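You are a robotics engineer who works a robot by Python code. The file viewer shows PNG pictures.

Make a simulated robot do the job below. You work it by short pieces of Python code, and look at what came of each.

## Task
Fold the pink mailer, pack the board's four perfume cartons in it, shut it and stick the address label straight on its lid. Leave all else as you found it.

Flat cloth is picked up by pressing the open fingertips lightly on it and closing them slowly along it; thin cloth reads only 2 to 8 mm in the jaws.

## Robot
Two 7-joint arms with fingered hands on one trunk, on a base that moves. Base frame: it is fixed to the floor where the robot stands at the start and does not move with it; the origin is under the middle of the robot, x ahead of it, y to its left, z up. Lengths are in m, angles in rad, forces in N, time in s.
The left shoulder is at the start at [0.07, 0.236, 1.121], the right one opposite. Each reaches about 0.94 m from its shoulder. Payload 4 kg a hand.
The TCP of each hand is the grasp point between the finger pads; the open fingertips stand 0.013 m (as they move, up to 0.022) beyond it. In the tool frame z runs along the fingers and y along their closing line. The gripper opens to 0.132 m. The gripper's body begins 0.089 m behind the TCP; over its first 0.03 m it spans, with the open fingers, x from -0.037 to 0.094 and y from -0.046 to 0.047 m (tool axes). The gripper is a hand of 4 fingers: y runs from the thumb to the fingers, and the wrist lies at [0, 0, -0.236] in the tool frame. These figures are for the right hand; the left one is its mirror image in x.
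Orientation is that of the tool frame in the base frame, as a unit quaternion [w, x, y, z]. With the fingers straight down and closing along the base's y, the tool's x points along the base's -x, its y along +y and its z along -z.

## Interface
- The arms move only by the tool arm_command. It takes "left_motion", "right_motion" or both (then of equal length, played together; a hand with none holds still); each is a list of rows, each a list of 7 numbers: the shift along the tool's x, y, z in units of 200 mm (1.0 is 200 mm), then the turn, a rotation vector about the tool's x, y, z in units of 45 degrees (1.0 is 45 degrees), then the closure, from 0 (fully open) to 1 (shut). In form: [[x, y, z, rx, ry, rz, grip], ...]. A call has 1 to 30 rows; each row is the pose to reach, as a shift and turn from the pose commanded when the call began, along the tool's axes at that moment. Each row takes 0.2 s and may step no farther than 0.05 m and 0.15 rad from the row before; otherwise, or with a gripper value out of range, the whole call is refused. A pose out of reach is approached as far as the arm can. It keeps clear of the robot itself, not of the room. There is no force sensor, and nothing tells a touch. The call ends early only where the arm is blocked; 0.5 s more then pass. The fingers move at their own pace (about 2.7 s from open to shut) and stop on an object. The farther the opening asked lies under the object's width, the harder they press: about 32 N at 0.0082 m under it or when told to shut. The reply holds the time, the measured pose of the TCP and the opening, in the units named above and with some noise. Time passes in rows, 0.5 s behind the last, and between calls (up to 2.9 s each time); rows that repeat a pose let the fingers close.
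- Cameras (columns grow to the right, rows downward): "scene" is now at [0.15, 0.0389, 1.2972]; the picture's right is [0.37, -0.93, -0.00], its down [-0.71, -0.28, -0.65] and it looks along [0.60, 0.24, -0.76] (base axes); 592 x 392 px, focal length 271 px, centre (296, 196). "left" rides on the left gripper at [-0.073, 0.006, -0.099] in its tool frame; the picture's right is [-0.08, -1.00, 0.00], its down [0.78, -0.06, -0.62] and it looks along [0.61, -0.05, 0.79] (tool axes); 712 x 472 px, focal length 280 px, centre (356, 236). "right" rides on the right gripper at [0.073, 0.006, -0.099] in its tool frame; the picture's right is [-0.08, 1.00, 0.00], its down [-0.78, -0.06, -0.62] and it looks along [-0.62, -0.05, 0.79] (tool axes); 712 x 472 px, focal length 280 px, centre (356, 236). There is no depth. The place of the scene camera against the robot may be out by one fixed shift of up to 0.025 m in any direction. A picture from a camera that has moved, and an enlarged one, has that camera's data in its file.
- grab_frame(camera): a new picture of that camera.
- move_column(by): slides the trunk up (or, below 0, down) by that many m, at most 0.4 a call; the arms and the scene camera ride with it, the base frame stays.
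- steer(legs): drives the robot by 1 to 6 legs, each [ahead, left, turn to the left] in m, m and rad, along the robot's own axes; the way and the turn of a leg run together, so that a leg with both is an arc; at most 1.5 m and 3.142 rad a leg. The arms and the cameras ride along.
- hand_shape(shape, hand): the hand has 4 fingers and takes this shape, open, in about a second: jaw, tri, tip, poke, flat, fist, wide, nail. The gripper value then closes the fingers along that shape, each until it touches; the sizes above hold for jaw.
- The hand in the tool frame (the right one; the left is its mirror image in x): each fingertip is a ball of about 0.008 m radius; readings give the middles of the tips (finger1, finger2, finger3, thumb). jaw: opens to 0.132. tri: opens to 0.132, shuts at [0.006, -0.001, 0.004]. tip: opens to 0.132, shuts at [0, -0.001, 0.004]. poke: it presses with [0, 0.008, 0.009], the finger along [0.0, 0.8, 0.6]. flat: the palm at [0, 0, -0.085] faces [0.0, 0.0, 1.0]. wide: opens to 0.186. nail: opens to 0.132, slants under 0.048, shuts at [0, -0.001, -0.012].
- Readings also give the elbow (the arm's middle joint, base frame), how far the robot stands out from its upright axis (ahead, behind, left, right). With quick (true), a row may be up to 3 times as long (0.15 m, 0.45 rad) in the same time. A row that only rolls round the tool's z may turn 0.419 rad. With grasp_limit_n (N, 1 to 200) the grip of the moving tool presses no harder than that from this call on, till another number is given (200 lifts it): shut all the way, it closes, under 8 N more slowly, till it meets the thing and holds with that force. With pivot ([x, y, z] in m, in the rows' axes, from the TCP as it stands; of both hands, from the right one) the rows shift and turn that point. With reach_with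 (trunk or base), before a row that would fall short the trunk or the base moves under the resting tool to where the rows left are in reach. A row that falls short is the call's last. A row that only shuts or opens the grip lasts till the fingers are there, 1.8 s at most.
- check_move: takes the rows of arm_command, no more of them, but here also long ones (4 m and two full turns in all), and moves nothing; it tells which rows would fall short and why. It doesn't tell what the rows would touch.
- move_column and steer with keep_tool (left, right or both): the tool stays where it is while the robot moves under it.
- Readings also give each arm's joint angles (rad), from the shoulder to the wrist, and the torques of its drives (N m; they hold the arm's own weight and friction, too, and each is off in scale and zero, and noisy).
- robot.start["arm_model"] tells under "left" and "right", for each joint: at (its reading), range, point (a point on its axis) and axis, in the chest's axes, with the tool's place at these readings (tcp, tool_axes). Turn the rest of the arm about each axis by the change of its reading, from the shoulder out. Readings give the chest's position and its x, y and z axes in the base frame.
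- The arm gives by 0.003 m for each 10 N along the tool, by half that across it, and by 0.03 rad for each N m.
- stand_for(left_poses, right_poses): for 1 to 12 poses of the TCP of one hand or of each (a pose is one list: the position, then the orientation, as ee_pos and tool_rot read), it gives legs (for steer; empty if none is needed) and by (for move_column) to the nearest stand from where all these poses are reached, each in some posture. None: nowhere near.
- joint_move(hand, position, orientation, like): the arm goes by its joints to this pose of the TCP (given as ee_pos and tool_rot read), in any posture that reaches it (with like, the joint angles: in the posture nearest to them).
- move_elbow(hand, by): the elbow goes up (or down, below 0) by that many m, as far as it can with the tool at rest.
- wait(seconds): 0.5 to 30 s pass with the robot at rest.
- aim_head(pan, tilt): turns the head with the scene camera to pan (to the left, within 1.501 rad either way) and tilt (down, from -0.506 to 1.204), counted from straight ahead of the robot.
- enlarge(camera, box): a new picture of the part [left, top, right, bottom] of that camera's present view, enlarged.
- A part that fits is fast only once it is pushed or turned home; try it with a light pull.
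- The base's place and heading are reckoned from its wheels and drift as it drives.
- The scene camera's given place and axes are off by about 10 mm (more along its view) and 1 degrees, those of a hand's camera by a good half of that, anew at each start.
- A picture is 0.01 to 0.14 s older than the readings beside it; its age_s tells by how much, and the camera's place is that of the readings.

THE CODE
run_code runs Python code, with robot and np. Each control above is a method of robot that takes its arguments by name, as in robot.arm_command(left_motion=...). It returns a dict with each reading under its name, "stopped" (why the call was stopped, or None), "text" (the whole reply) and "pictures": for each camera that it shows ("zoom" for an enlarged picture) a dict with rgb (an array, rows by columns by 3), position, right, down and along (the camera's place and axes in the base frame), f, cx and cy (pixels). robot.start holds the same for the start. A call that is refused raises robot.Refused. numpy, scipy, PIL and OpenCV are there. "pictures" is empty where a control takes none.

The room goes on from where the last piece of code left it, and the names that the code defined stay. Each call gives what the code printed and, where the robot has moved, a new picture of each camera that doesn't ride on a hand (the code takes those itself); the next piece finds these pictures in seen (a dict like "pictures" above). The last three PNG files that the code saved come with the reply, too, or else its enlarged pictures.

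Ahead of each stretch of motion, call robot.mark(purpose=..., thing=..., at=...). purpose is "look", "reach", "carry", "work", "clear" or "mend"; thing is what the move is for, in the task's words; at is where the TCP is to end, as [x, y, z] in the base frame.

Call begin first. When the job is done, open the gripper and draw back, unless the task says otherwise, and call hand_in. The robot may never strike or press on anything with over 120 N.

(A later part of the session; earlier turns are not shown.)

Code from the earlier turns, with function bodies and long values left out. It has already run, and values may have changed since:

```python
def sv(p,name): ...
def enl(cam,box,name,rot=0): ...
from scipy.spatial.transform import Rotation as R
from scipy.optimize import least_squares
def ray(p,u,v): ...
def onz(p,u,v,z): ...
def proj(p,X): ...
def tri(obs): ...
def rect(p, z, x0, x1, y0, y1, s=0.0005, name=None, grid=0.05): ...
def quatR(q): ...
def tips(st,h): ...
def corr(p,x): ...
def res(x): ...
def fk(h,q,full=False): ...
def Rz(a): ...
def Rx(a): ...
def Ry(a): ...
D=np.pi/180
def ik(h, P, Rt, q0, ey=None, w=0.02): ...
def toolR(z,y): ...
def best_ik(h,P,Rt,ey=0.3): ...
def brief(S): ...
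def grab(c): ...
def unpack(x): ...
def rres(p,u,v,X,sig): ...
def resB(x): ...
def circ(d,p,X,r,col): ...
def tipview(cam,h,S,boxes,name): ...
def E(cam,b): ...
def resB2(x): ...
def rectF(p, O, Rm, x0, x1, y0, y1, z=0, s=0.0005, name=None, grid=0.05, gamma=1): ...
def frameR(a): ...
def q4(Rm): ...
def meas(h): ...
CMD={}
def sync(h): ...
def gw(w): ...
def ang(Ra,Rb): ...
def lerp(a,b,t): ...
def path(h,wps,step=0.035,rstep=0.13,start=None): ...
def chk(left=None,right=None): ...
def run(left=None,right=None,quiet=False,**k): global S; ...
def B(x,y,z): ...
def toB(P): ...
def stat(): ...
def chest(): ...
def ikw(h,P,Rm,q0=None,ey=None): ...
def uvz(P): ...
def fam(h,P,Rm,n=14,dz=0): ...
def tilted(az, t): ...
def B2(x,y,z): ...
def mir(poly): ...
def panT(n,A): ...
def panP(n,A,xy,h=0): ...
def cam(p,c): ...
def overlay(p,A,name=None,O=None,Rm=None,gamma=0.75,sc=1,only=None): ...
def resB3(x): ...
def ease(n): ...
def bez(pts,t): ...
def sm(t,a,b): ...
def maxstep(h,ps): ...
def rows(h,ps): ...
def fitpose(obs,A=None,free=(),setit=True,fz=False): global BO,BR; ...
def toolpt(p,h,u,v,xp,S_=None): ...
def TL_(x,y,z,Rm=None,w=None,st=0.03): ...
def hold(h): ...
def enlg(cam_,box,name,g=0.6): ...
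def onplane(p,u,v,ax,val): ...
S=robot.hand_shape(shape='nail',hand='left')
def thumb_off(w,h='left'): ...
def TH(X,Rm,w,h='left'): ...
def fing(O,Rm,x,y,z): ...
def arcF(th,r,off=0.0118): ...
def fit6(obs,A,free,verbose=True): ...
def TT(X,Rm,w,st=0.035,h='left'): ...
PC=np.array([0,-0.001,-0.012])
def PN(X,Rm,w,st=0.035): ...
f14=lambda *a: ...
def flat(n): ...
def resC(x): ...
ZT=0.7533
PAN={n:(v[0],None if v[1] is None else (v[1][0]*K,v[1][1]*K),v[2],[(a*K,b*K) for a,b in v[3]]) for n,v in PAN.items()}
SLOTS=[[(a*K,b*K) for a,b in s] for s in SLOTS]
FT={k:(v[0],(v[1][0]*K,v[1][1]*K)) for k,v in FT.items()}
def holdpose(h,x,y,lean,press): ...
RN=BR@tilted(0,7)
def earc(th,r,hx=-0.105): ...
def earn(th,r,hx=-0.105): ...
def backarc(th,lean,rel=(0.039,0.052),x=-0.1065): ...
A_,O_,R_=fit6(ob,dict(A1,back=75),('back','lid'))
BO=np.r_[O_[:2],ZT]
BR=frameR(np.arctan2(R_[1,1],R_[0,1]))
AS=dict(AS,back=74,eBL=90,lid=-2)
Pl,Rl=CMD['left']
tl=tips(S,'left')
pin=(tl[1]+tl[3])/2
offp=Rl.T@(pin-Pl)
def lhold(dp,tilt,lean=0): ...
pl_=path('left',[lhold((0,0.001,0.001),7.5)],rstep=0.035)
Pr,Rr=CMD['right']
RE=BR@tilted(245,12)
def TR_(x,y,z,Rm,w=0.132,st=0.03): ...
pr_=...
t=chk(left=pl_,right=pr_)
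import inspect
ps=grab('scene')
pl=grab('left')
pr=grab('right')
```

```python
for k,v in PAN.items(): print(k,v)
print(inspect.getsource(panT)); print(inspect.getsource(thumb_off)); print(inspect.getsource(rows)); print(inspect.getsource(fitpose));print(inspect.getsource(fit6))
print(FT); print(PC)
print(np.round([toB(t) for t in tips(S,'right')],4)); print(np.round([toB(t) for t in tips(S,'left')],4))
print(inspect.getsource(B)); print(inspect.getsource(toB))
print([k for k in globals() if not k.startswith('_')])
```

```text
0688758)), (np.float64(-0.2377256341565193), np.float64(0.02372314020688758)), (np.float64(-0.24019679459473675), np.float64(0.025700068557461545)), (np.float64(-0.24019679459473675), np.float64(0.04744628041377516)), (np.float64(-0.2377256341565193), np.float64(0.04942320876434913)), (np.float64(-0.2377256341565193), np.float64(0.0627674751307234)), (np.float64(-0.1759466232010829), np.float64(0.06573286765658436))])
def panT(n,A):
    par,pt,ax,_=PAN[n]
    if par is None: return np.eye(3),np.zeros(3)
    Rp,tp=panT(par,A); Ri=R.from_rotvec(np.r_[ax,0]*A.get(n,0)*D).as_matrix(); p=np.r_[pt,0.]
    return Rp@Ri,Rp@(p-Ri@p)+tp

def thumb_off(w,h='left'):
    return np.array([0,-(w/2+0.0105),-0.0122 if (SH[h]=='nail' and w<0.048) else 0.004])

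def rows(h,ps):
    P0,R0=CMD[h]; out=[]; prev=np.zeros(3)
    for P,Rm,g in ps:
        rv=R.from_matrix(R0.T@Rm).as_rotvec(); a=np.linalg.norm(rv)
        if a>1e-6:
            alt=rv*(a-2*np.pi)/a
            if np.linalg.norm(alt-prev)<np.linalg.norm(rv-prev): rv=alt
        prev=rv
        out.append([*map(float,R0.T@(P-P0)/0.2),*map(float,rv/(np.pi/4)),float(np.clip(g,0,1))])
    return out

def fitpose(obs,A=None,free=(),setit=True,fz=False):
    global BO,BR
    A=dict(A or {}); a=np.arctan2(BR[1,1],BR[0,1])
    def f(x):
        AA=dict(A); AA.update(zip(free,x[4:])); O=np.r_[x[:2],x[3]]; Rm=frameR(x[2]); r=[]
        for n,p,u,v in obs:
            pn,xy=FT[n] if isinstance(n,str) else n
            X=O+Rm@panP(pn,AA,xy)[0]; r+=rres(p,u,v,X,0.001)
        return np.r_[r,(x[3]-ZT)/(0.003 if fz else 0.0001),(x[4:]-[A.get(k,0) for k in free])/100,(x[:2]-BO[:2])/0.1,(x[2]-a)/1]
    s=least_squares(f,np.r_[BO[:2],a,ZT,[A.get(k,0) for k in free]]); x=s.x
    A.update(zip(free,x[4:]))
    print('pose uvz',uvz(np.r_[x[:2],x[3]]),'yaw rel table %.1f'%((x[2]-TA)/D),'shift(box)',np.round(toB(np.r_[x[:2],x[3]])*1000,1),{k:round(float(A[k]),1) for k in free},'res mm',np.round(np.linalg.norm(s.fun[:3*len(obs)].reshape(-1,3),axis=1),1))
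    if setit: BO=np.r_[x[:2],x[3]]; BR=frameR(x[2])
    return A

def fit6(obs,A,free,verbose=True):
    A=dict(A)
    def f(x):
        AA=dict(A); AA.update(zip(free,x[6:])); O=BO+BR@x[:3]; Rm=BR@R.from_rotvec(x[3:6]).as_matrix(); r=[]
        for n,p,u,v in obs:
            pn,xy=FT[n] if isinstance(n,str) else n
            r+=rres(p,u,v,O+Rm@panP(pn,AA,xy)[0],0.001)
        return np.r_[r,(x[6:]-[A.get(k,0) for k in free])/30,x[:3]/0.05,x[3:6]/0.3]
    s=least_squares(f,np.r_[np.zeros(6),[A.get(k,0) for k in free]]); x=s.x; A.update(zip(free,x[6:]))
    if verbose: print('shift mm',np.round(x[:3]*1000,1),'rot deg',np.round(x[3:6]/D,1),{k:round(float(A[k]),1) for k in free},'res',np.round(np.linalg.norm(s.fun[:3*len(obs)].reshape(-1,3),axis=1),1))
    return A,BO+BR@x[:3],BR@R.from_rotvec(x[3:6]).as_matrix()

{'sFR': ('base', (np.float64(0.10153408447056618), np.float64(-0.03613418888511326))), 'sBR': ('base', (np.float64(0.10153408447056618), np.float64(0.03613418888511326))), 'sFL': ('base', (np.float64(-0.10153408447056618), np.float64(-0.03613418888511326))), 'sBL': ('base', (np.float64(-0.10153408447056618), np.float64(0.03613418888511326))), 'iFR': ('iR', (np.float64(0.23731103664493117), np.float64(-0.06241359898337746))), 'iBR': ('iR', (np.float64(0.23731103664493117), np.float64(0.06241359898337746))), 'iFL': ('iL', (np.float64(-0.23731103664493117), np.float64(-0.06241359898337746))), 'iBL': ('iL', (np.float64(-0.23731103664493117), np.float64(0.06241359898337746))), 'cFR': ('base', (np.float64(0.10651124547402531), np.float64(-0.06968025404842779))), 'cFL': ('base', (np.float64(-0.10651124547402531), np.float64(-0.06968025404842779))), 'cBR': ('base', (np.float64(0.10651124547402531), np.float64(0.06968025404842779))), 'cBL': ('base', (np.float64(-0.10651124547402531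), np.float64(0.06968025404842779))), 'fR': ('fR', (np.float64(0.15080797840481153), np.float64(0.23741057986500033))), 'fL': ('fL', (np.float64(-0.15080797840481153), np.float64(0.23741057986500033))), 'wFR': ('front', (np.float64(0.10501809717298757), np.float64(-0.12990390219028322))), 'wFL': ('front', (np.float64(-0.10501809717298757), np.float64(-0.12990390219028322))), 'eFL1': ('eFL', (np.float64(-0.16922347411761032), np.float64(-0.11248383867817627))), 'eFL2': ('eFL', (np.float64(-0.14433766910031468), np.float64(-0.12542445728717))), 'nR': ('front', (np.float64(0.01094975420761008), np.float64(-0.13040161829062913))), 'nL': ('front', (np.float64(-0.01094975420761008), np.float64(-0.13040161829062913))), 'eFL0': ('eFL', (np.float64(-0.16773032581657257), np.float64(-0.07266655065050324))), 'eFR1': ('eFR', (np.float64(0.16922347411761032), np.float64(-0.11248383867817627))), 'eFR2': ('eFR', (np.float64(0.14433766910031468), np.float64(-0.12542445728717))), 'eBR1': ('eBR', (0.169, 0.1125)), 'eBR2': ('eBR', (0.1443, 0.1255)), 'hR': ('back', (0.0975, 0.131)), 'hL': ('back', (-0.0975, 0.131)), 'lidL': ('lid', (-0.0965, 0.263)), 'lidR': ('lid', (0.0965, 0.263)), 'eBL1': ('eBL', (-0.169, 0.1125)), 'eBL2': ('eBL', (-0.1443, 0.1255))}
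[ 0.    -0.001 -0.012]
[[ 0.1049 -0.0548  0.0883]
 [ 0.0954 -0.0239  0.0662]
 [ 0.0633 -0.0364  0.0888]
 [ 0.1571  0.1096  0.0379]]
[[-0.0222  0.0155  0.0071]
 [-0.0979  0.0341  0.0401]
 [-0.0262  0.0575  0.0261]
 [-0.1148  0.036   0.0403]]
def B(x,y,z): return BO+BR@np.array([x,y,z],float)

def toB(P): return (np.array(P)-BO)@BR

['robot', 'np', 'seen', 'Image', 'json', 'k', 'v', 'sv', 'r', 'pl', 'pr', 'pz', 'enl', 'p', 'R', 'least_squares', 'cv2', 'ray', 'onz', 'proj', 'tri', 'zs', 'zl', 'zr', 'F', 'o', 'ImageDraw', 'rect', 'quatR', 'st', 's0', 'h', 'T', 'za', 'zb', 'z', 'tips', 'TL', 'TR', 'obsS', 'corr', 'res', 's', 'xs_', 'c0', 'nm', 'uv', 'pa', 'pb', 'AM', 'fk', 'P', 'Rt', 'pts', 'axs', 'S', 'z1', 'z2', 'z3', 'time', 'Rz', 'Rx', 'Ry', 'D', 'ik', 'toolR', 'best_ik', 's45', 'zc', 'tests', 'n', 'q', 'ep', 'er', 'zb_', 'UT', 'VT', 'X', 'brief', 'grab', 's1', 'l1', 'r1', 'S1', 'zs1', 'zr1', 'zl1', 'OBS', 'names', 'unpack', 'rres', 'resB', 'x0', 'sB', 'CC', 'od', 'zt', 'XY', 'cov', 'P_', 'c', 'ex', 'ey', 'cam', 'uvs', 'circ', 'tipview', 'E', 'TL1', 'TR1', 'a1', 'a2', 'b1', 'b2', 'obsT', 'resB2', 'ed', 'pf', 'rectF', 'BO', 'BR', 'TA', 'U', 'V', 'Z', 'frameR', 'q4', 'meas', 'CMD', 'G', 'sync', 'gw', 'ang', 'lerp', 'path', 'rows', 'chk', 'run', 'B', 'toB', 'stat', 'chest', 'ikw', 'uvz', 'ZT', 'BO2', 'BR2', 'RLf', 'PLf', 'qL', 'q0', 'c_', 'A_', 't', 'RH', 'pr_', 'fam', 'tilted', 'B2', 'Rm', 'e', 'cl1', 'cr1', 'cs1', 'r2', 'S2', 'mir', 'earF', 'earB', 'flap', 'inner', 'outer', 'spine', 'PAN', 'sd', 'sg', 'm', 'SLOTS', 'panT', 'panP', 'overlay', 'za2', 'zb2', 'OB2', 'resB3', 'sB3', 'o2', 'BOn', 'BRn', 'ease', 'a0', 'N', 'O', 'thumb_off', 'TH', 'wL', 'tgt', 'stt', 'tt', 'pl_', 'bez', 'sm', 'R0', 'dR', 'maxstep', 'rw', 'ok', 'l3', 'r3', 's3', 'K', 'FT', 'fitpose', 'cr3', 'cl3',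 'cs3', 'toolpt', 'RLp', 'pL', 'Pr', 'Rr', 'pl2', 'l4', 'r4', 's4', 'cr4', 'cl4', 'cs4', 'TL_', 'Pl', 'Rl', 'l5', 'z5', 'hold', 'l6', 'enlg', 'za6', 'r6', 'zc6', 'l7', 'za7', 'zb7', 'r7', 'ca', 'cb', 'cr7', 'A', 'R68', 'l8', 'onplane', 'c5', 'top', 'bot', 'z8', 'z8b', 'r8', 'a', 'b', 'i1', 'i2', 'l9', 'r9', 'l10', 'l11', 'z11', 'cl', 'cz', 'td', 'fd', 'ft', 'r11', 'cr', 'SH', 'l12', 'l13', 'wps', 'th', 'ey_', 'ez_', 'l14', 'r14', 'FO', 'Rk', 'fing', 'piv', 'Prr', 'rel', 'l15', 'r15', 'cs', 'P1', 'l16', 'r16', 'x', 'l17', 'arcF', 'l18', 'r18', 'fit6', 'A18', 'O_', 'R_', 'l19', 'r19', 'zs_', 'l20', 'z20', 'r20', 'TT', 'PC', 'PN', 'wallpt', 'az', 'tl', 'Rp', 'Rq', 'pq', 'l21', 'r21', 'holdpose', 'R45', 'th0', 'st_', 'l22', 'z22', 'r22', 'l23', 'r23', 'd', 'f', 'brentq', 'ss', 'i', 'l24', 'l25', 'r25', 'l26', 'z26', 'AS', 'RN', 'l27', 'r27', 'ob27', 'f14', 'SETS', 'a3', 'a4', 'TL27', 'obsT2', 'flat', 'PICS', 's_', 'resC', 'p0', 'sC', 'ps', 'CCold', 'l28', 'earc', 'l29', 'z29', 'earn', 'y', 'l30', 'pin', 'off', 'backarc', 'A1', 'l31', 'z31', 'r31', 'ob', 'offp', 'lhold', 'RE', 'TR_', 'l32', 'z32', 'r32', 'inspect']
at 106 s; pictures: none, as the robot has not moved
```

```python
for k,v in PAN.items():
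    if k[-1]!='L': print(k,v[0],np.round(v[1],4) if v[1] is not None else None,v[2],np.round(np.array(v[3],float),4).tolist())
print(np.round(np.array(SLOTS,float),4).tolist())
def earpt(n,beta,Aw,r=0.036,d=0.048,off=0.0118):
    A=dict(Aw); A[n]=beta
    sx=1 if n[-1]=='R' else -1; sy=1 if n[1]=='B' else -1
    return panP(n,A,(sx*(0.105+r),sy*(0.0687+d)),-off)[0]
for b in (0,30,60,90,120,140,150): print(b,np.round(earpt('eBR',b,AS),4),np.round(earpt('eFR',b,AS),4))
```

```text
base None None None [[-0.1077, -0.0687], [0.1077, -0.0687], [0.1077, 0.0687], [-0.1077, 0.0687]]
front base [ 0.     -0.0687] (-1, 0) [[-0.1048, -0.0687], [-0.1048, -0.1305], [-0.0109, -0.1305], [-0.0079, -0.1226], [0.0, -0.1196], [0.0079, -0.1226], [0.0109, -0.1305], [0.1048, -0.1305], [0.1048, -0.0687]]
back base [0.     0.0687] (1, 0) [[-0.1048, 0.0687], [-0.1048, 0.131], [0.1048, 0.131], [0.1048, 0.0687]]
lid back [0.    0.131] (1, 0) [[-0.0964, 0.131], [-0.0964, 0.2629], [0.0964, 0.2629], [0.0964, 0.131]]
tuck lid [0.     0.2629] (1, 0) [[-0.0919, 0.2629], [-0.0919, 0.2995], [-0.086, 0.3143], [-0.0712, 0.3203], [0.0712, 0.3203], [0.086, 0.3143], [0.0919, 0.2995], [0.0919, 0.2629]]
eFR front [0.1048 0.    ] (0, -1) [[0.1048, -0.0712], [0.1661, -0.0712], [0.169, -0.0741], [0.169, -0.1127], [0.1443, -0.1255], [0.1048, -0.129]]
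eBR back [0.1048 0.    ] (0, -1) [[0.1048, 0.0712], [0.1661, 0.0712], [0.169, 0.0741], [0.169, 0.1127], [0.1443, 0.1255], [0.1048, 0.129]]
fR lid [0.0964 0.    ] (0, -1) [[0.0964, 0.1334], [0.1028, 0.1339], [0.1107, 0.1369], [0.1196, 0.1433], [0.1305, 0.1552], [0.1414, 0.172], [0.1502, 0.1898], [0.1502, 0.2382], [0.0964, 0.2575]]
oR base [0.1077 0.    ] (0, -1) [[0.1077, -0.0697], [0.17, -0.0697], [0.17, 0.0697], [0.1077, 0.0697]]
sR oR [0.17 0.  ] (0, -1) [[0.17, -0.0657], [0.1759, -0.0657], [0.1759, 0.0657], [0.17, 0.0657]]
iR sR [0.1759 0.    ] (0, -1) [[0.1759, -0.0657], [0.2377, -0.0628], [0.2377, -0.0494], [0.2402, -0.0474], [0.2402, -0.0257], [0.2377, -0.0237], [0.2377, 0.0237], [0.2402, 0.0257], [0.2402, 0.0474], [0.2377, 0.0494], [0.2377, 0.0628], [0.1759, 0.0657]]
[[[0.0992, 0.0219], [0.1036, 0.0219], [0.1036, 0.0504], [0.0992, 0.0504]], [[0.0992, -0.0219], [0.1036, -0.0219], [0.1036, -0.0504], [0.0992, -0.0504]], [[-0.0992, 0.0219], [-0.1036, 0.0219], [-0.1036, 0.0504], [-0.0992, 0.0504]], [[-0.0992, -0.0219], [-0.1036, -0.0219], [-0.1036, -0.0504], [-0.0992, -0.0504]]]
0 [0.141  0.0933 0.0429] [ 0.141  -0.0951  0.0418]
30 [0.142  0.0743 0.0483] [ 0.142  -0.0764  0.048 ]
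60 [0.1331 0.0574 0.0532] [ 0.1331 -0.0598  0.0536]
90 [0.1166 0.0471 0.0561] [ 0.1166 -0.0496  0.057 ]
120 [0.0969 0.0461 0.0564] [ 0.0969 -0.0486  0.0573]
140 [0.0846 0.0509 0.0551] [ 0.0846 -0.0533  0.0558]
150 [0.0793 0.0547 0.054 ] [ 0.0793 -0.0571  0.0545]
at 106 s; pictures: none, as the robot has not moved
```

```python
def earT(n,beta,Aw,r=0.048,d=0.036,off=0.0118):
    A=dict(Aw); A[n]=beta
    sx=1 if n[-1]=='R' else -1; sy=1 if n[1]=='B' else -1
    return panP(n,A,(sx*(0.105+r),sy*(0.0687+d)),-off)[0]
pts_=[earT('eBR',b,AS) for b in (0,25,50,75,100,120,135,146)]
print(np.round(pts_,3))
wps=[TR_(*p,RE,st=0.025) for p in pts_]
wps+=[TR_(0.088,0.022,0.048,RE,st=0.025),TR_(0.112,-0.015,0.062,RE),TR_(0.145,-0.055,0.078,RE),TR_(0.172,-0.095,0.072,RE),TR_(0.168,-0.118,0.05,RE)]
pr_=path('right',wps); print(len(pr_),maxstep(pr_) if False else '')
t=chk(right=pr_)
for p in pr_[::2]:
    st_={'right_tool_rot':q4(p[1]),'right_fingertips':S['right_fingertips'],'right_ee_pos':p[0]}
    print(np.round([toB(t) for t in tips(st_,'right')],3).tolist(), np.round(uvz(p[0]),3))
```

```text
[[0.153 0.09  0.031]
 [0.153 0.069 0.037]
 [0.145 0.05  0.043]
 [0.129 0.037 0.047]
 [0.108 0.031 0.048]
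 [0.091 0.033 0.048]
 [0.079 0.038 0.046]
 [0.071 0.043 0.045]]
18 
every row is in reach
right fingertips at the last pose, as now bent (base frame): [[0.237, 0.048, 0.856], [0.263, 0.071, 0.833], [0.238, 0.094, 0.856], [0.41, 0.067, 0.804]]
[[0.101, -0.075, 0.084], [0.091, -0.044, 0.062], [0.059, -0.057, 0.084], [0.152, 0.09, 0.033]] [ 0.545 -0.05   0.804]
[[0.093, -0.115, 0.095], [0.083, -0.084, 0.073], [0.051, -0.096, 0.096], [0.144, 0.05, 0.044]] [ 0.505 -0.042  0.816]
[[0.056, -0.134, 0.101], [0.046, -0.103, 0.079], [0.014, -0.116, 0.101], [0.107, 0.031, 0.05]] [ 0.486 -0.006  0.821]
[[0.027, -0.127, 0.099], [0.017, -0.096, 0.077], [-0.015, -0.109, 0.099], [0.078, 0.037, 0.048]] [0.492 0.023 0.819]
[[0.028, -0.132, 0.099], [0.018, -0.101, 0.077], [-0.014, -0.114, 0.099], [0.079, 0.032, 0.048]] [0.487 0.022 0.819]
[[0.048, -0.161, 0.108], [0.038, -0.131, 0.085], [0.006, -0.143, 0.108], [0.099, 0.003, 0.056]] [0.458 0.002 0.828]
[[0.076, -0.2, 0.123], [0.067, -0.169, 0.1], [0.035, -0.182, 0.123], [0.128, -0.035, 0.071]] [ 0.42  -0.027  0.843]
[[0.106, -0.24, 0.128], [0.097, -0.209, 0.105], [0.065, -0.222, 0.128], [0.158, -0.075, 0.076]] [ 0.38  -0.058  0.848]
[[0.118, -0.271, 0.114], [0.108, -0.241, 0.091], [0.076, -0.253, 0.114], [0.169, -0.107, 0.062]] [ 0.349 -0.07   0.834]
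at 106 s; pictures: scene
```

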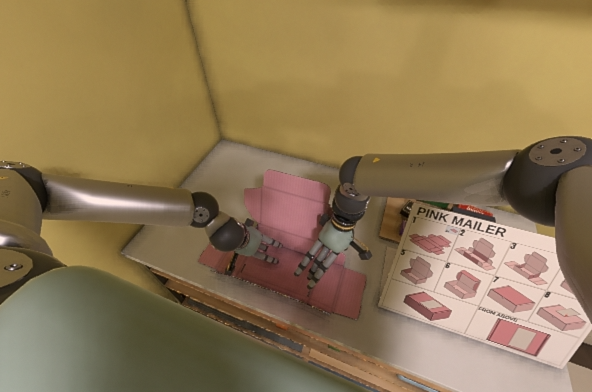

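```python
robot.mark(purpose='work',thing='back-right ear of the pink mailer',at=list(map(float,wps[7][0])))
p1=path('right',wps[:8])
run(right=p1+[p1[-1]],quiet=True)
r33=grab('right'); l33=grab('left'); stat()
A=dict(AS); A['eBR']=146
overlay(cam(r33,'r'),A,'a.png',sc=1.5); overlay(cam(l33,'l'),A,'b.png',sc=1.5)
```

```text
t 109.1 chest [0.1352, -0.0754, 1.2954]
left box [-0.1035  0.04    0.0257] err(box)mm [0.8 1.6 1.5] rot [-0.003 -0.019  0.001] w 0.0025 elb uvz [0.306 0.406 1.179]
   q [0.88, 1.114, -1.58, 2.03, -0.668, -0.89, 0.436] tq [7.23, 5.51, 3.59, 2.01, -0.37, 0.41, -0.37]
right box [ 0.0399 -0.0244  0.0633] err(box)mm [-0.2 -0.6 -1.3] rot [ 0.004 -0.005 -0.004] w 0.1315 elb uvz [ 0.49  -0.24   1.264]
   q [1.518, -0.276, -2.105, 1.265, -0.97, 0.286, 0.45] tq [18.36, -0.93, 6.48, -0.2, 0.11, 0.25, 0.14]
at 109 s; pictures: scene, a.png, b.png
```

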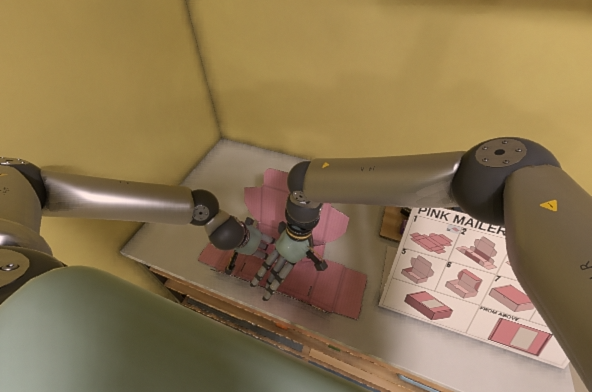

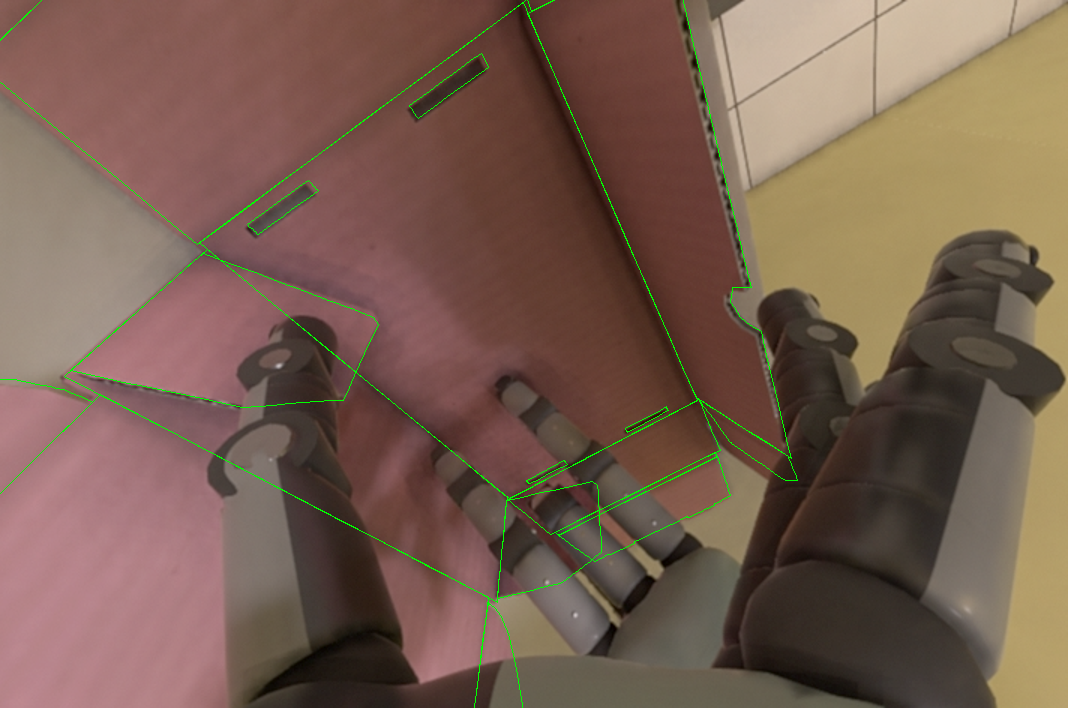

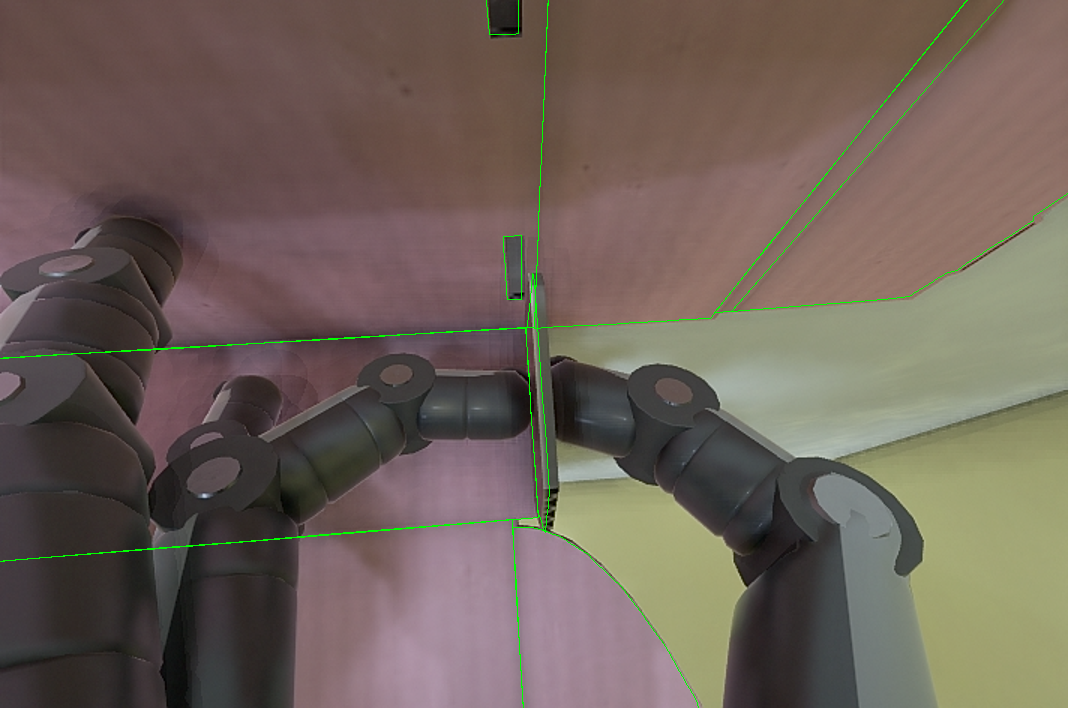

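```python
AS['eBR']=73
w1=wps[8:]+[TR_(0.157,-0.108,0.034,RE,st=0.025)]
pts_=[earT('eFR',b,AS) for b in (0,25,50,75,100,120,135,152)]
print(np.round(pts_,3))
w2=[TR_(*p,RE,st=0.025) for p in pts_]
p1=path('right',w1); p2=path('right',w2,start=p1[-1])
t=chk(right=p1+p2)
robot.mark(purpose='work',thing='front-right ear of the pink mailer',at=list(map(float,w2[-1][0])))
run(right=p1+p2+[p2[-1]],quiet=True)
r34=grab('right'); l34=grab('left'); stat()
A=dict(AS); A['eFR']=148
overlay(cam(r34,'r'),A,'a.png',sc=1.5); overlay(cam(l34,'l'),A,'b.png',sc=1.5)
```

```text
[[ 0.153 -0.091  0.03 ]
 [ 0.153 -0.071  0.037]
 [ 0.145 -0.052  0.043]
 [ 0.129 -0.039  0.048]
 [ 0.108 -0.033  0.05 ]
 [ 0.091 -0.035  0.049]
 [ 0.079 -0.04   0.048]
 [ 0.068 -0.049  0.045]]
every row is in reach
right fingertips at the last pose, as now bent (base frame): [[0.261, 0.168, 0.85], [0.286, 0.19, 0.828], [0.262, 0.214, 0.85], [0.433, 0.186, 0.798]]
t 113.5 chest [0.1361, -0.0756, 1.2966]
left box [-0.1035  0.04    0.0256] err(box)mm [0.8 1.6 1.4] rot [-0.003 -0.022  0.003] w 0.0025 elb uvz [0.305 0.409 1.183]
   q [0.876, 1.112, -1.581, 2.025, -0.658, -0.888, 0.431] tq [6.68, 5.77, 3.12, 1.98, -0.3, 0.35, -0.53]
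right box [ 0.0354 -0.1155  0.0649] err(box)mm [-1.1  0.3  0.5] rot [ 0.004 -0.005 -0.004] w 0.1318 elb uvz [ 0.489 -0.245  1.252]
   q [1.477, -0.262, -2.046, 1.527, -0.997, 0.091, 0.646] tq [15.87, -1.34, 7.98, 1.73, 0.3, 0.25, 0.14]
at 114 s; pictures: scene, a.png, b.png
```

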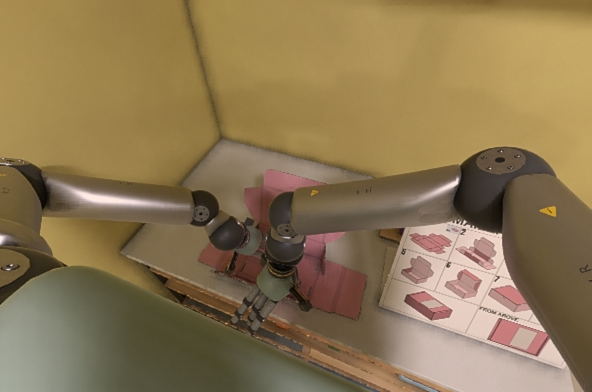

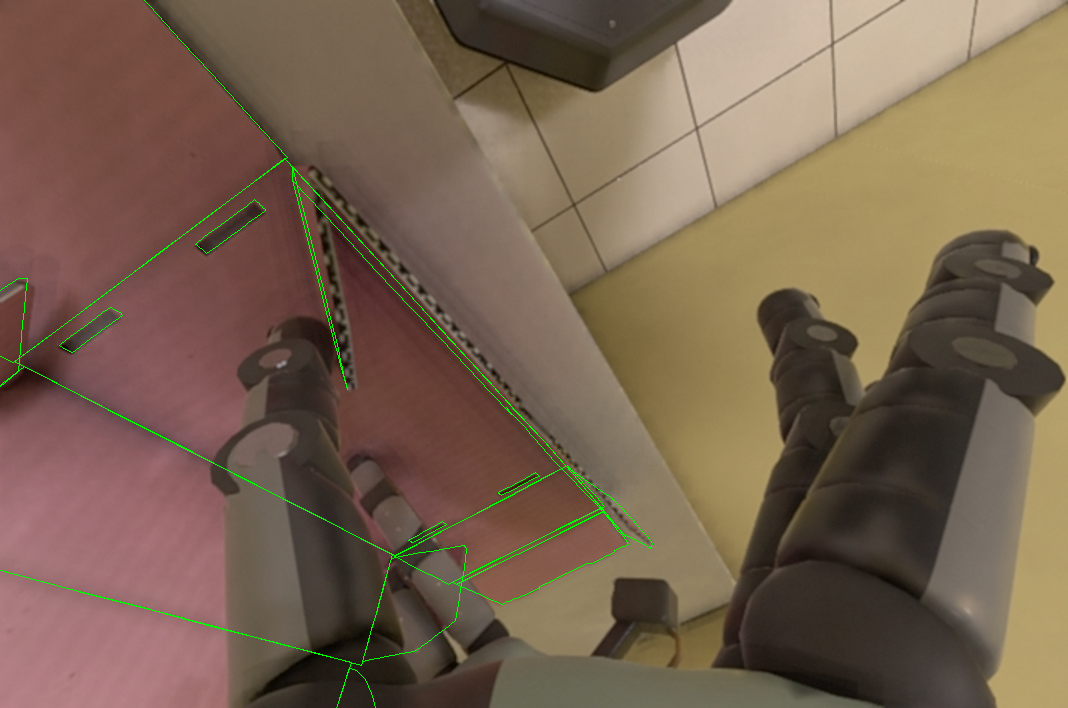

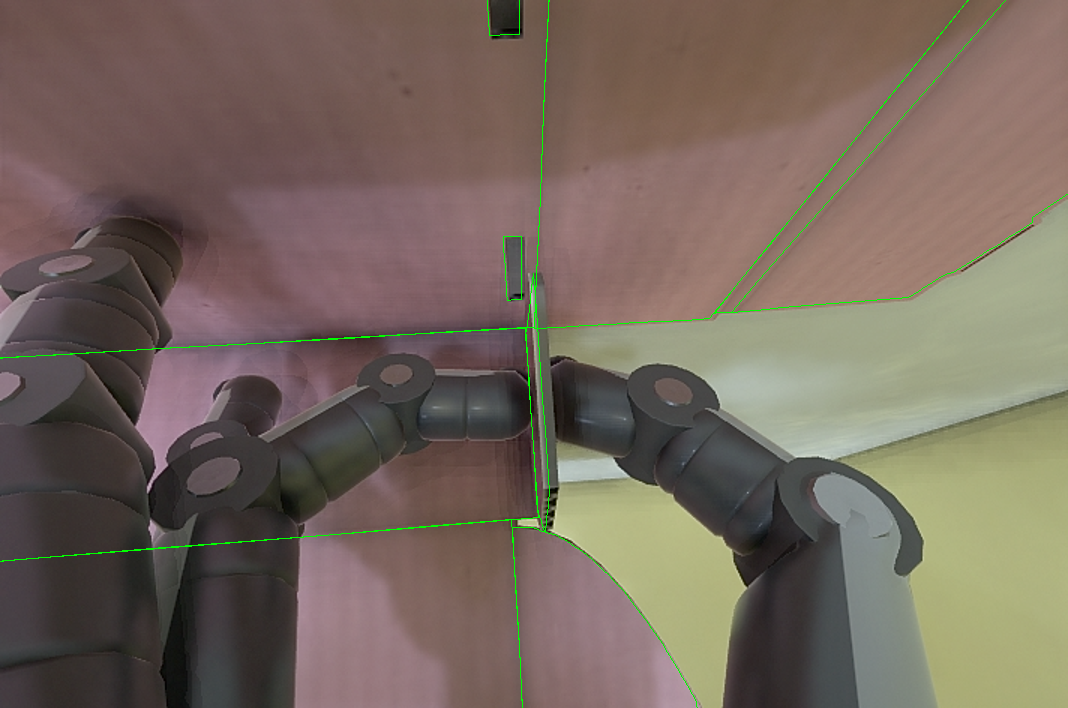

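```python
AS['eFR']=74
print(np.round(BR.T@RN,3))
RS=BR@tilted(180,7)
print(np.round(BR.T@RS,3))
wa=[TR_(0.082,-0.03,0.058,RE,st=0.025),TR_(0.115,-0.02,0.088,BR@tilted(228,11),0.115),TR_(0.17,-0.012,0.09,BR@tilted(205,9),0.085,0.035),TR_(0.225,-0.008,0.065,BR@tilted(185,7),0.055,0.035),TR_(0.254,-0.005,0.025,RS,0.042,0.03)]
pa=path('right',wa); print(len(pa)); t=chk(right=pa)
print(np.round(CMD['left'][0]-lhold((0,0,0),0)[0],4), np.round(toB(pin),4), np.round(R.from_matrix(CMD['left'][1]@Rl.T).as_rotvec()@BR/D,2))
print(np.round(toB(CMD['left'][0]+CMD['left'][1]@offp)-toB(pin),4))
```

```text
[[ 0.05   0.991  0.122]
 [ 0.999 -0.049 -0.006]
 [ 0.     0.122 -0.993]]
[[-0.    -0.993 -0.122]
 [-1.     0.     0.   ]
 [ 0.     0.122 -0.993]]
15
every row is in reach
right fingertips at the last pose, as now bent (base frame): [[0.474, 0.146, 0.795], [0.506, 0.131, 0.774], [0.516, 0.164, 0.795], [0.565, -0.006, 0.757]]
[0.0002 0.002  0.0006] [-0.1064  0.0317  0.0368] [-0.   7.5  0. ]
[0.    0.001 0.001]
at 114 s; pictures: scene
```

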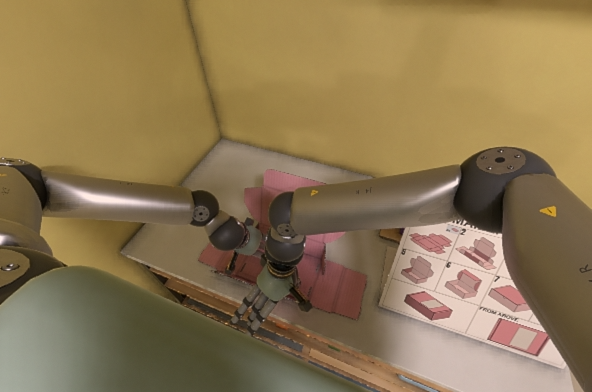

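```python
robot.mark(purpose='reach',thing='right side wall of the pink mailer',at=list(map(float,wa[-1][0])))
pl_=path('left',[lhold((0,0.001,0.001),9.0)])
run(left=pl_,right=pa,quiet=True)
r35=grab('right'); l35=grab('left'); stat()
print(np.round([toB(t) for t in tips(S,'right')],4))
overlay(cam(r35,'r'),AS,'a.png',sc=1.5); overlay(cam(l35,'l'),AS,'b.png',sc=1.5)
```

```text
t 117.0 chest [0.1363, -0.0773, 1.2976]
left box [-0.1032  0.0394  0.0261] err(box)mm [1.5 1.1 1.9] rot [-0.01  -0.034  0.004] w 0.0016 elb uvz [0.308 0.407 1.177]
   q [0.876, 1.105, -1.578, 2.021, -0.679, -0.897, 0.443] tq [5.68, 5.46, 2.78, 1.5, -0.65, 0.27, -0.35]
right box [ 0.2213 -0.0062  0.0173] err(box)mm [ 0.  -1.2  0.6] rot [ 0.003 -0.002 -0.001] w 0.042 elb uvz [ 0.495 -0.438  1.219]
   q [1.372, 0.295, -2.028, 1.707, -0.96, -0.234, 1.344] tq [19.43, -0.57, 7.26, 3.39, -0.03, -0.02, 0.21]
[[ 0.1222 -0.0291  0.0396]
 [ 0.1926 -0.0057  0.0318]
 [ 0.1214  0.0168  0.0401]
 [ 0.2543 -0.0072  0.0266]]
at 117 s; pictures: scene, a.png, b.png
```

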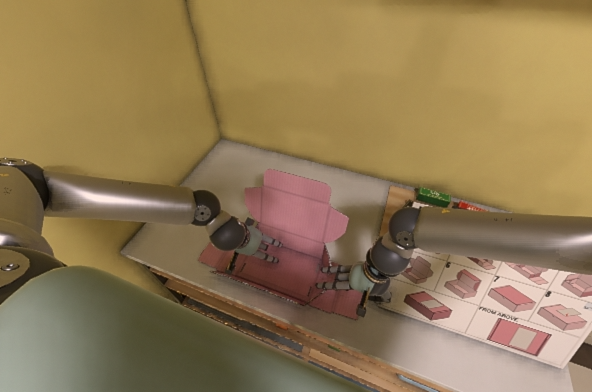

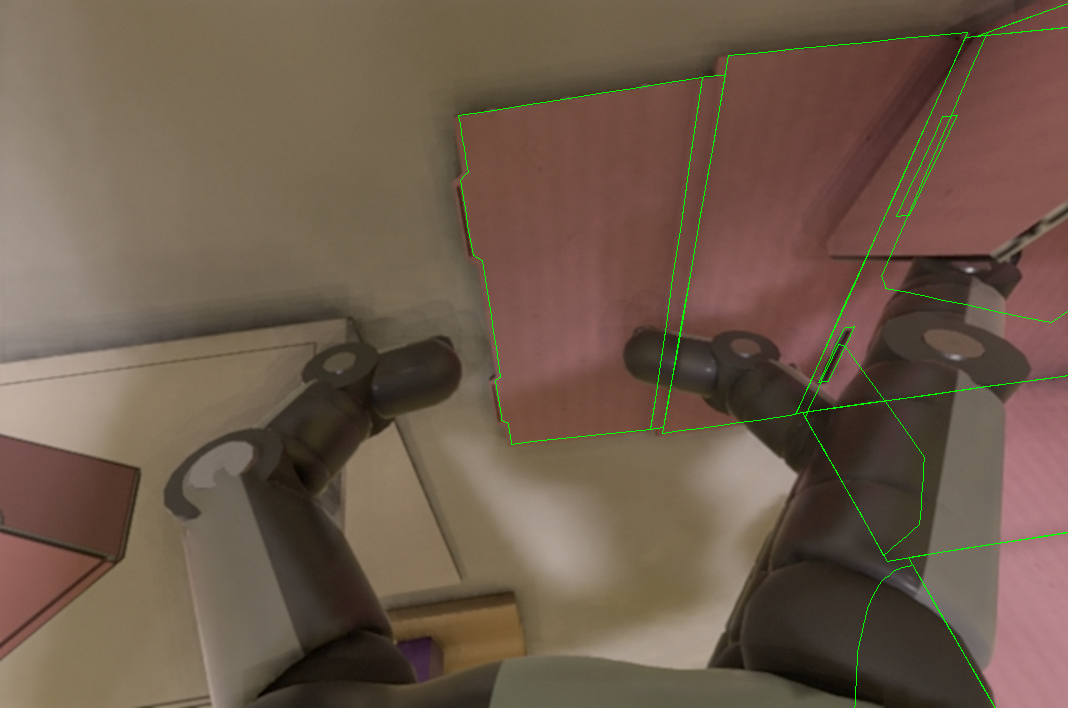

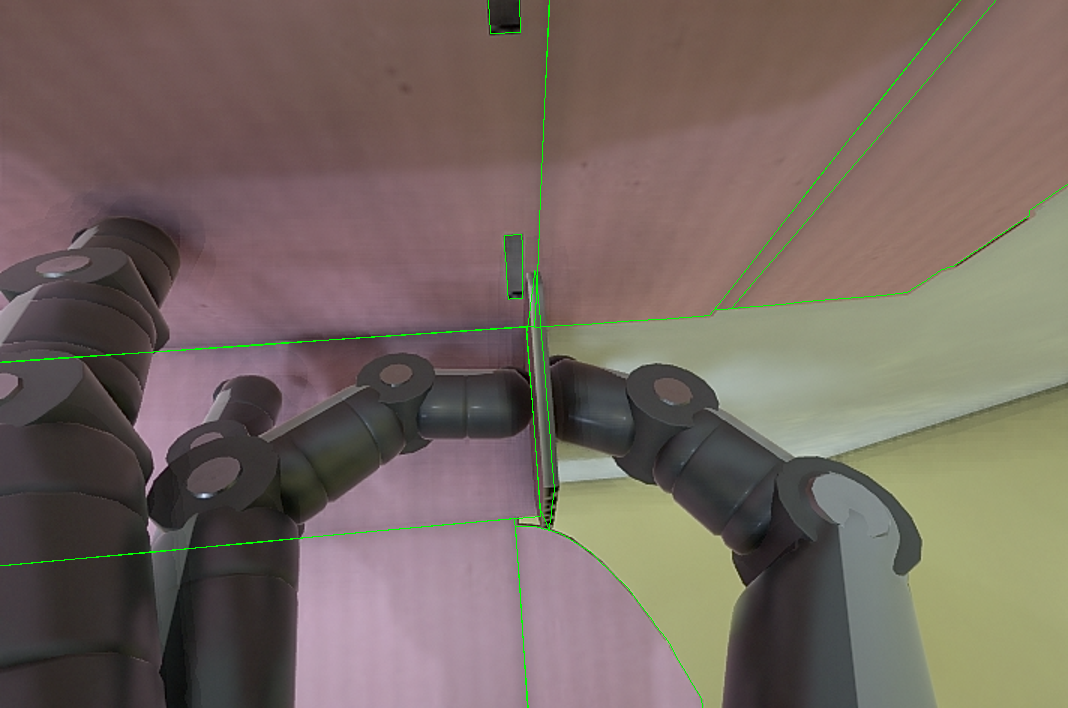

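```python
cr=cam(r35,'r')
obs=[(('eFR',(0.169,-0.1127)),cr,993/1.5,258/1.5),(('eFR',(0.168,-0.0722)),cr,830/1.5,254/1.5)]
def fitang(obs,A,free):
    A=dict(A)
    def f(x):
        AA=dict(A); AA.update(zip(free,x)); r=[]
        for n,p,u,v in obs:
            pn,xy=FT[n] if isinstance(n,str) else n
            r+=rres(p,u,v,BO+BR@panP(pn,AA,xy)[0],0.001)
        return np.r_[r,(x-[A.get(k,0) for k in free])/100]
    s=least_squares(f,[A.get(k,0) for k in free]); A.update(zip(free,s.x))
    print({k:round(float(A[k]),1) for k in free},'res',np.round(np.linalg.norm(s.fun[:3*len(obs)].reshape(-1,3),axis=1),1)); return A
A=fitang(obs,AS,['front','eFR'])
z=enlg('right',[500,0,712,260],'a.png',0.6)
zs_=enlg('scene',[270,230,380,320],'b.png',0.7)
overlay(cam(zs_,'s'),A,'c.png')
print(np.round(panP('eFR',A,PAN['eFR'][3]),3))
```

```text
{'front': 65.8, 'eFR': 51.7} res [0.5 0.4]
[[ 0.105 -0.07   0.002]
 [ 0.143 -0.026  0.022]
 [ 0.145 -0.025  0.026]
 [ 0.145 -0.041  0.061]
 [ 0.129 -0.064  0.065]
 [ 0.105 -0.093  0.055]]
at 117 s; pictures: a.png, b.png, c.png
```

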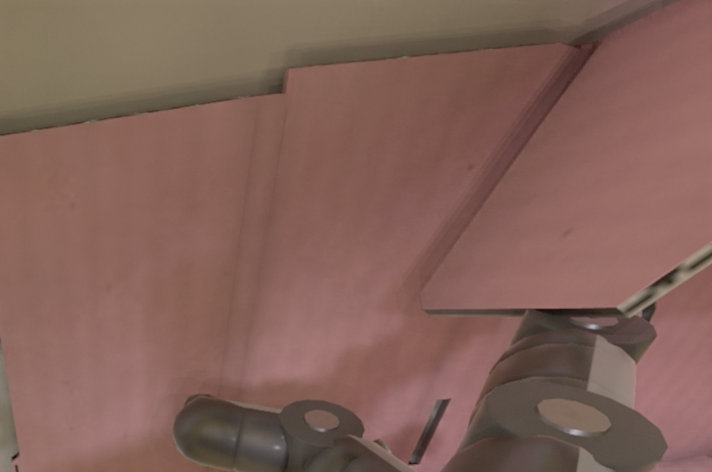

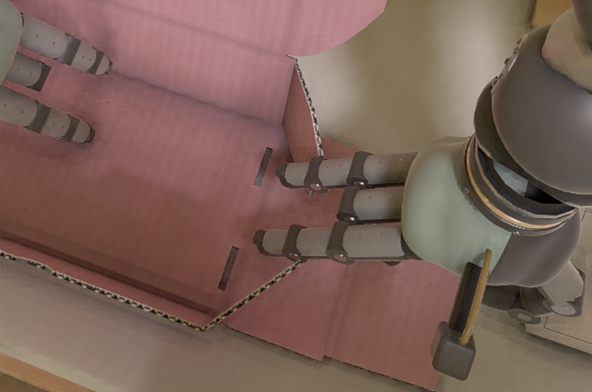

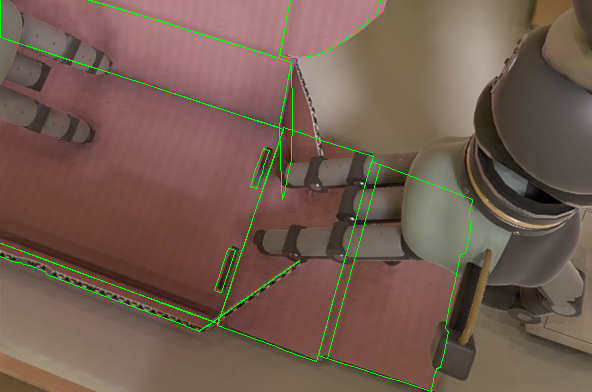

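```python
def e2(a): return np.array([np.cos(a*D),np.sin(a*D)])
def chain(th,ps,s=0.0618):
    H=np.array([0.1077,-0.0015]); a=H+0.0623*e2(th); b=a+0.0059*e2(th+ps/2); return H,a,b,b+s*e2(th+ps)
def notch(th,ps,dl=0.005):
    e=chain(th,ps,0.0618-dl)[3]; al=(th+ps)*D
    return e+np.array([0.0085+0.0015*np.sin(al),0.009-0.0015*np.cos(al)])
y0=-0.002
w=[TR_(0.2535,y0,0.010,RS,0.042,0.02),TR_(0.2525,y0,0.004,RS,0.042,0.02),TR_(0.2465,y0,0.004,RS,0.042,0.007),TR_(0.2395,y0,0.004,RS,0.042,0.004)]
for th,ps in ((2,4),(5,9),(9,16)):
    n_=notch(th,ps,0.006); print(np.round(n_,4)); w.append(TR_(n_[0],y0,n_[1]-0.001,RS,0.042,0.012))
robot.mark(purpose='work',thing='right side wall of the pink mailer',at=list(map(float,w[-1][0])))
run(right=path('right',w),quiet=True)
r36=grab('right'); l36=grab('left'); stat()
print(np.round([toB(t) for t in tips(S,'right')],4))
A=dict(AS); A.update(front=66,eFR=52,eBR=55,oR=9,sR=8,iR=8)
overlay(cam(r36,'r'),A,'a.png',sc=1.5); overlay(cam(l36,'l'),A,'b.png',sc=1.5)
```

```text
[0.24   0.0144]
[0.2386 0.0259]
[0.2346 0.0412]
t 119.3 chest [0.1347, -0.0777, 1.2956]
left box [-0.1031  0.0396  0.0262] err(box)mm [1.6 1.2 2. ] rot [-0.009 -0.034  0.004] w 0.0016 elb uvz [0.305 0.406 1.178]
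   q [0.88, 1.107, -1.576, 2.025, -0.686, -0.897, 0.449] tq [6.16, 5.11, 2.81, 2.35, -0.31, 0.64, -0.49]
right box [ 0.2076 -0.0017  0.032 ] err(box)mm [5.8 0.3 0.1] rot [ 0.004 -0.006 -0.001] w 0.0411 elb uvz [ 0.496 -0.421  1.222]
   q [1.395, 0.258, -2.004, 1.705, -1.0, -0.216, 1.386] tq [18.7, -3.06, 10.37, 3.58, 1.95, 0.67, 0.22]
[[ 0.1099 -0.0248  0.0537]
 [ 0.1805 -0.0019  0.0455]
 [ 0.1092  0.0208  0.0527]
 [ 0.2398 -0.0017  0.0404]]
at 119 s; pictures: scene, a.png, b.png
```

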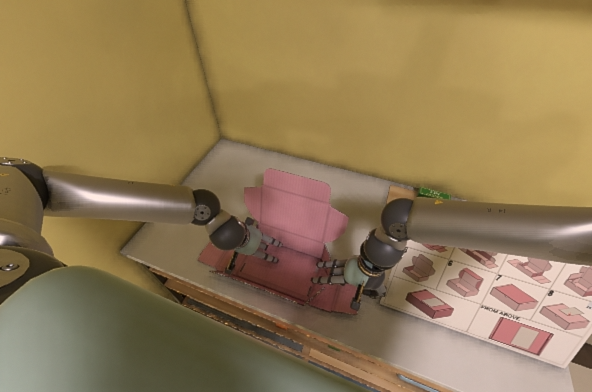

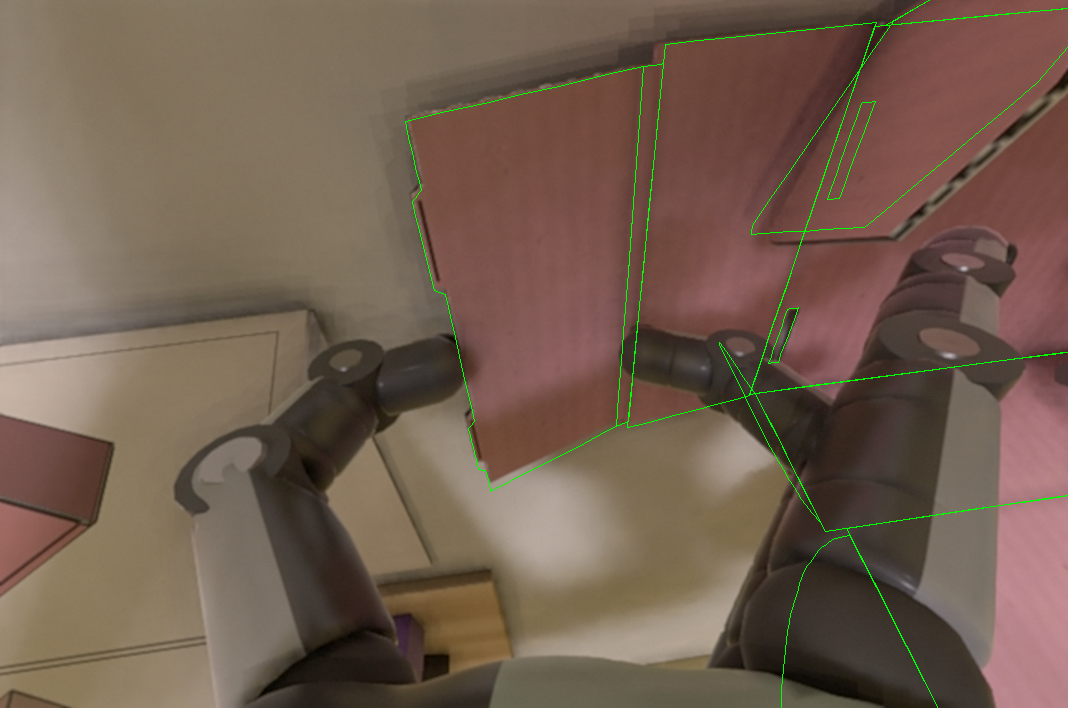

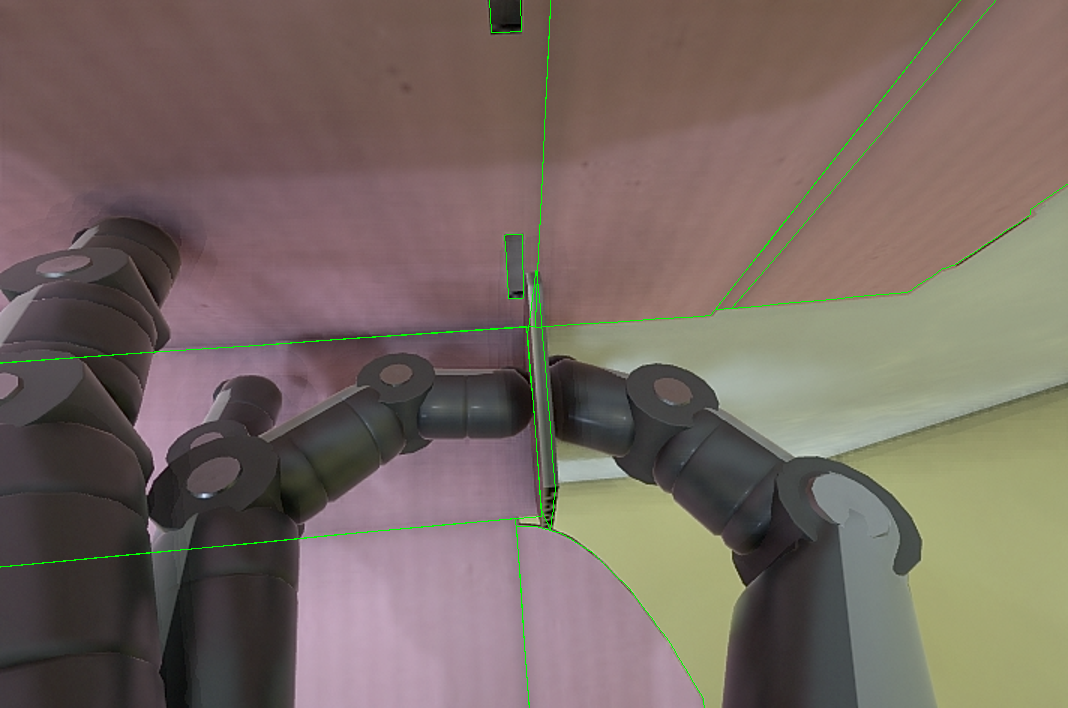

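```python
w=[]
for th,ps,dl in ((15,25,0.005),(22,37,0.005),(28,50,0.005),(33,63,0.005),(36,76,0.006),(37,88,0.008)):
    n_=notch(th,ps,dl); print(np.round(n_,4)); w.append(TR_(n_[0],y0,n_[1]-0.001,RS,0.042,0.022))
robot.mark(purpose='work',thing='right side wall of the pink mailer',at=list(map(float,w[-1][0])))
run(right=path('right',w),quiet=True)
r37=grab('right'); l37=grab('left'); stat()
print(np.round([toB(t) for t in tips(S,'right')],4))
A=dict(AS); A.update(front=66,eFR=62,eBR=62,oR=37,sR=44,iR=44)
overlay(cam(r37,'r'),A,'a.png',sc=1.5); overlay(cam(l37,'l'),A,'b.png',sc=1.5)
zs_=E('scene',[250,200,400,320]); overlay(cam(zs_,'s'),A,'c.png',sc=1.5)
```

```text
[0.2261 0.0617]
[0.209  0.0826]
[0.188  0.0967]
[0.1665 0.1034]
[0.1487 0.1021]
[0.1372 0.0958]
t 121.8 chest [0.1361, -0.0761, 1.3013]
left box [-0.1032  0.0394  0.0261] err(box)mm [1.6 1.  1.9] rot [-0.009 -0.036  0.004] w 0.0016 elb uvz [0.311 0.407 1.182]
   q [0.873, 1.1, -1.583, 2.014, -0.665, -0.901, 0.435] tq [5.94, 5.71, 2.4, 1.82, -0.5, 0.6, -0.53]
right box [ 0.1055 -0.0044  0.087 ] err(box)mm [ 1.  -2.4  0.5] rot [ 0.002 -0.004  0.001] w 0.04 elb uvz [ 0.505 -0.338  1.246]
   q [1.438, 0.016, -1.894, 1.583, -1.126, -0.134, 1.527] tq [19.43, -1.23, 8.41, 1.58, 0.11, 0.06, 0.15]
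[[ 0.0078 -0.0276  0.1089]
 [ 0.0784 -0.0046  0.1006]
 [ 0.007   0.018   0.1079]
 [ 0.1377 -0.0043  0.0954]]
at 122 s; pictures: scene, a.png, b.png, c.png
```

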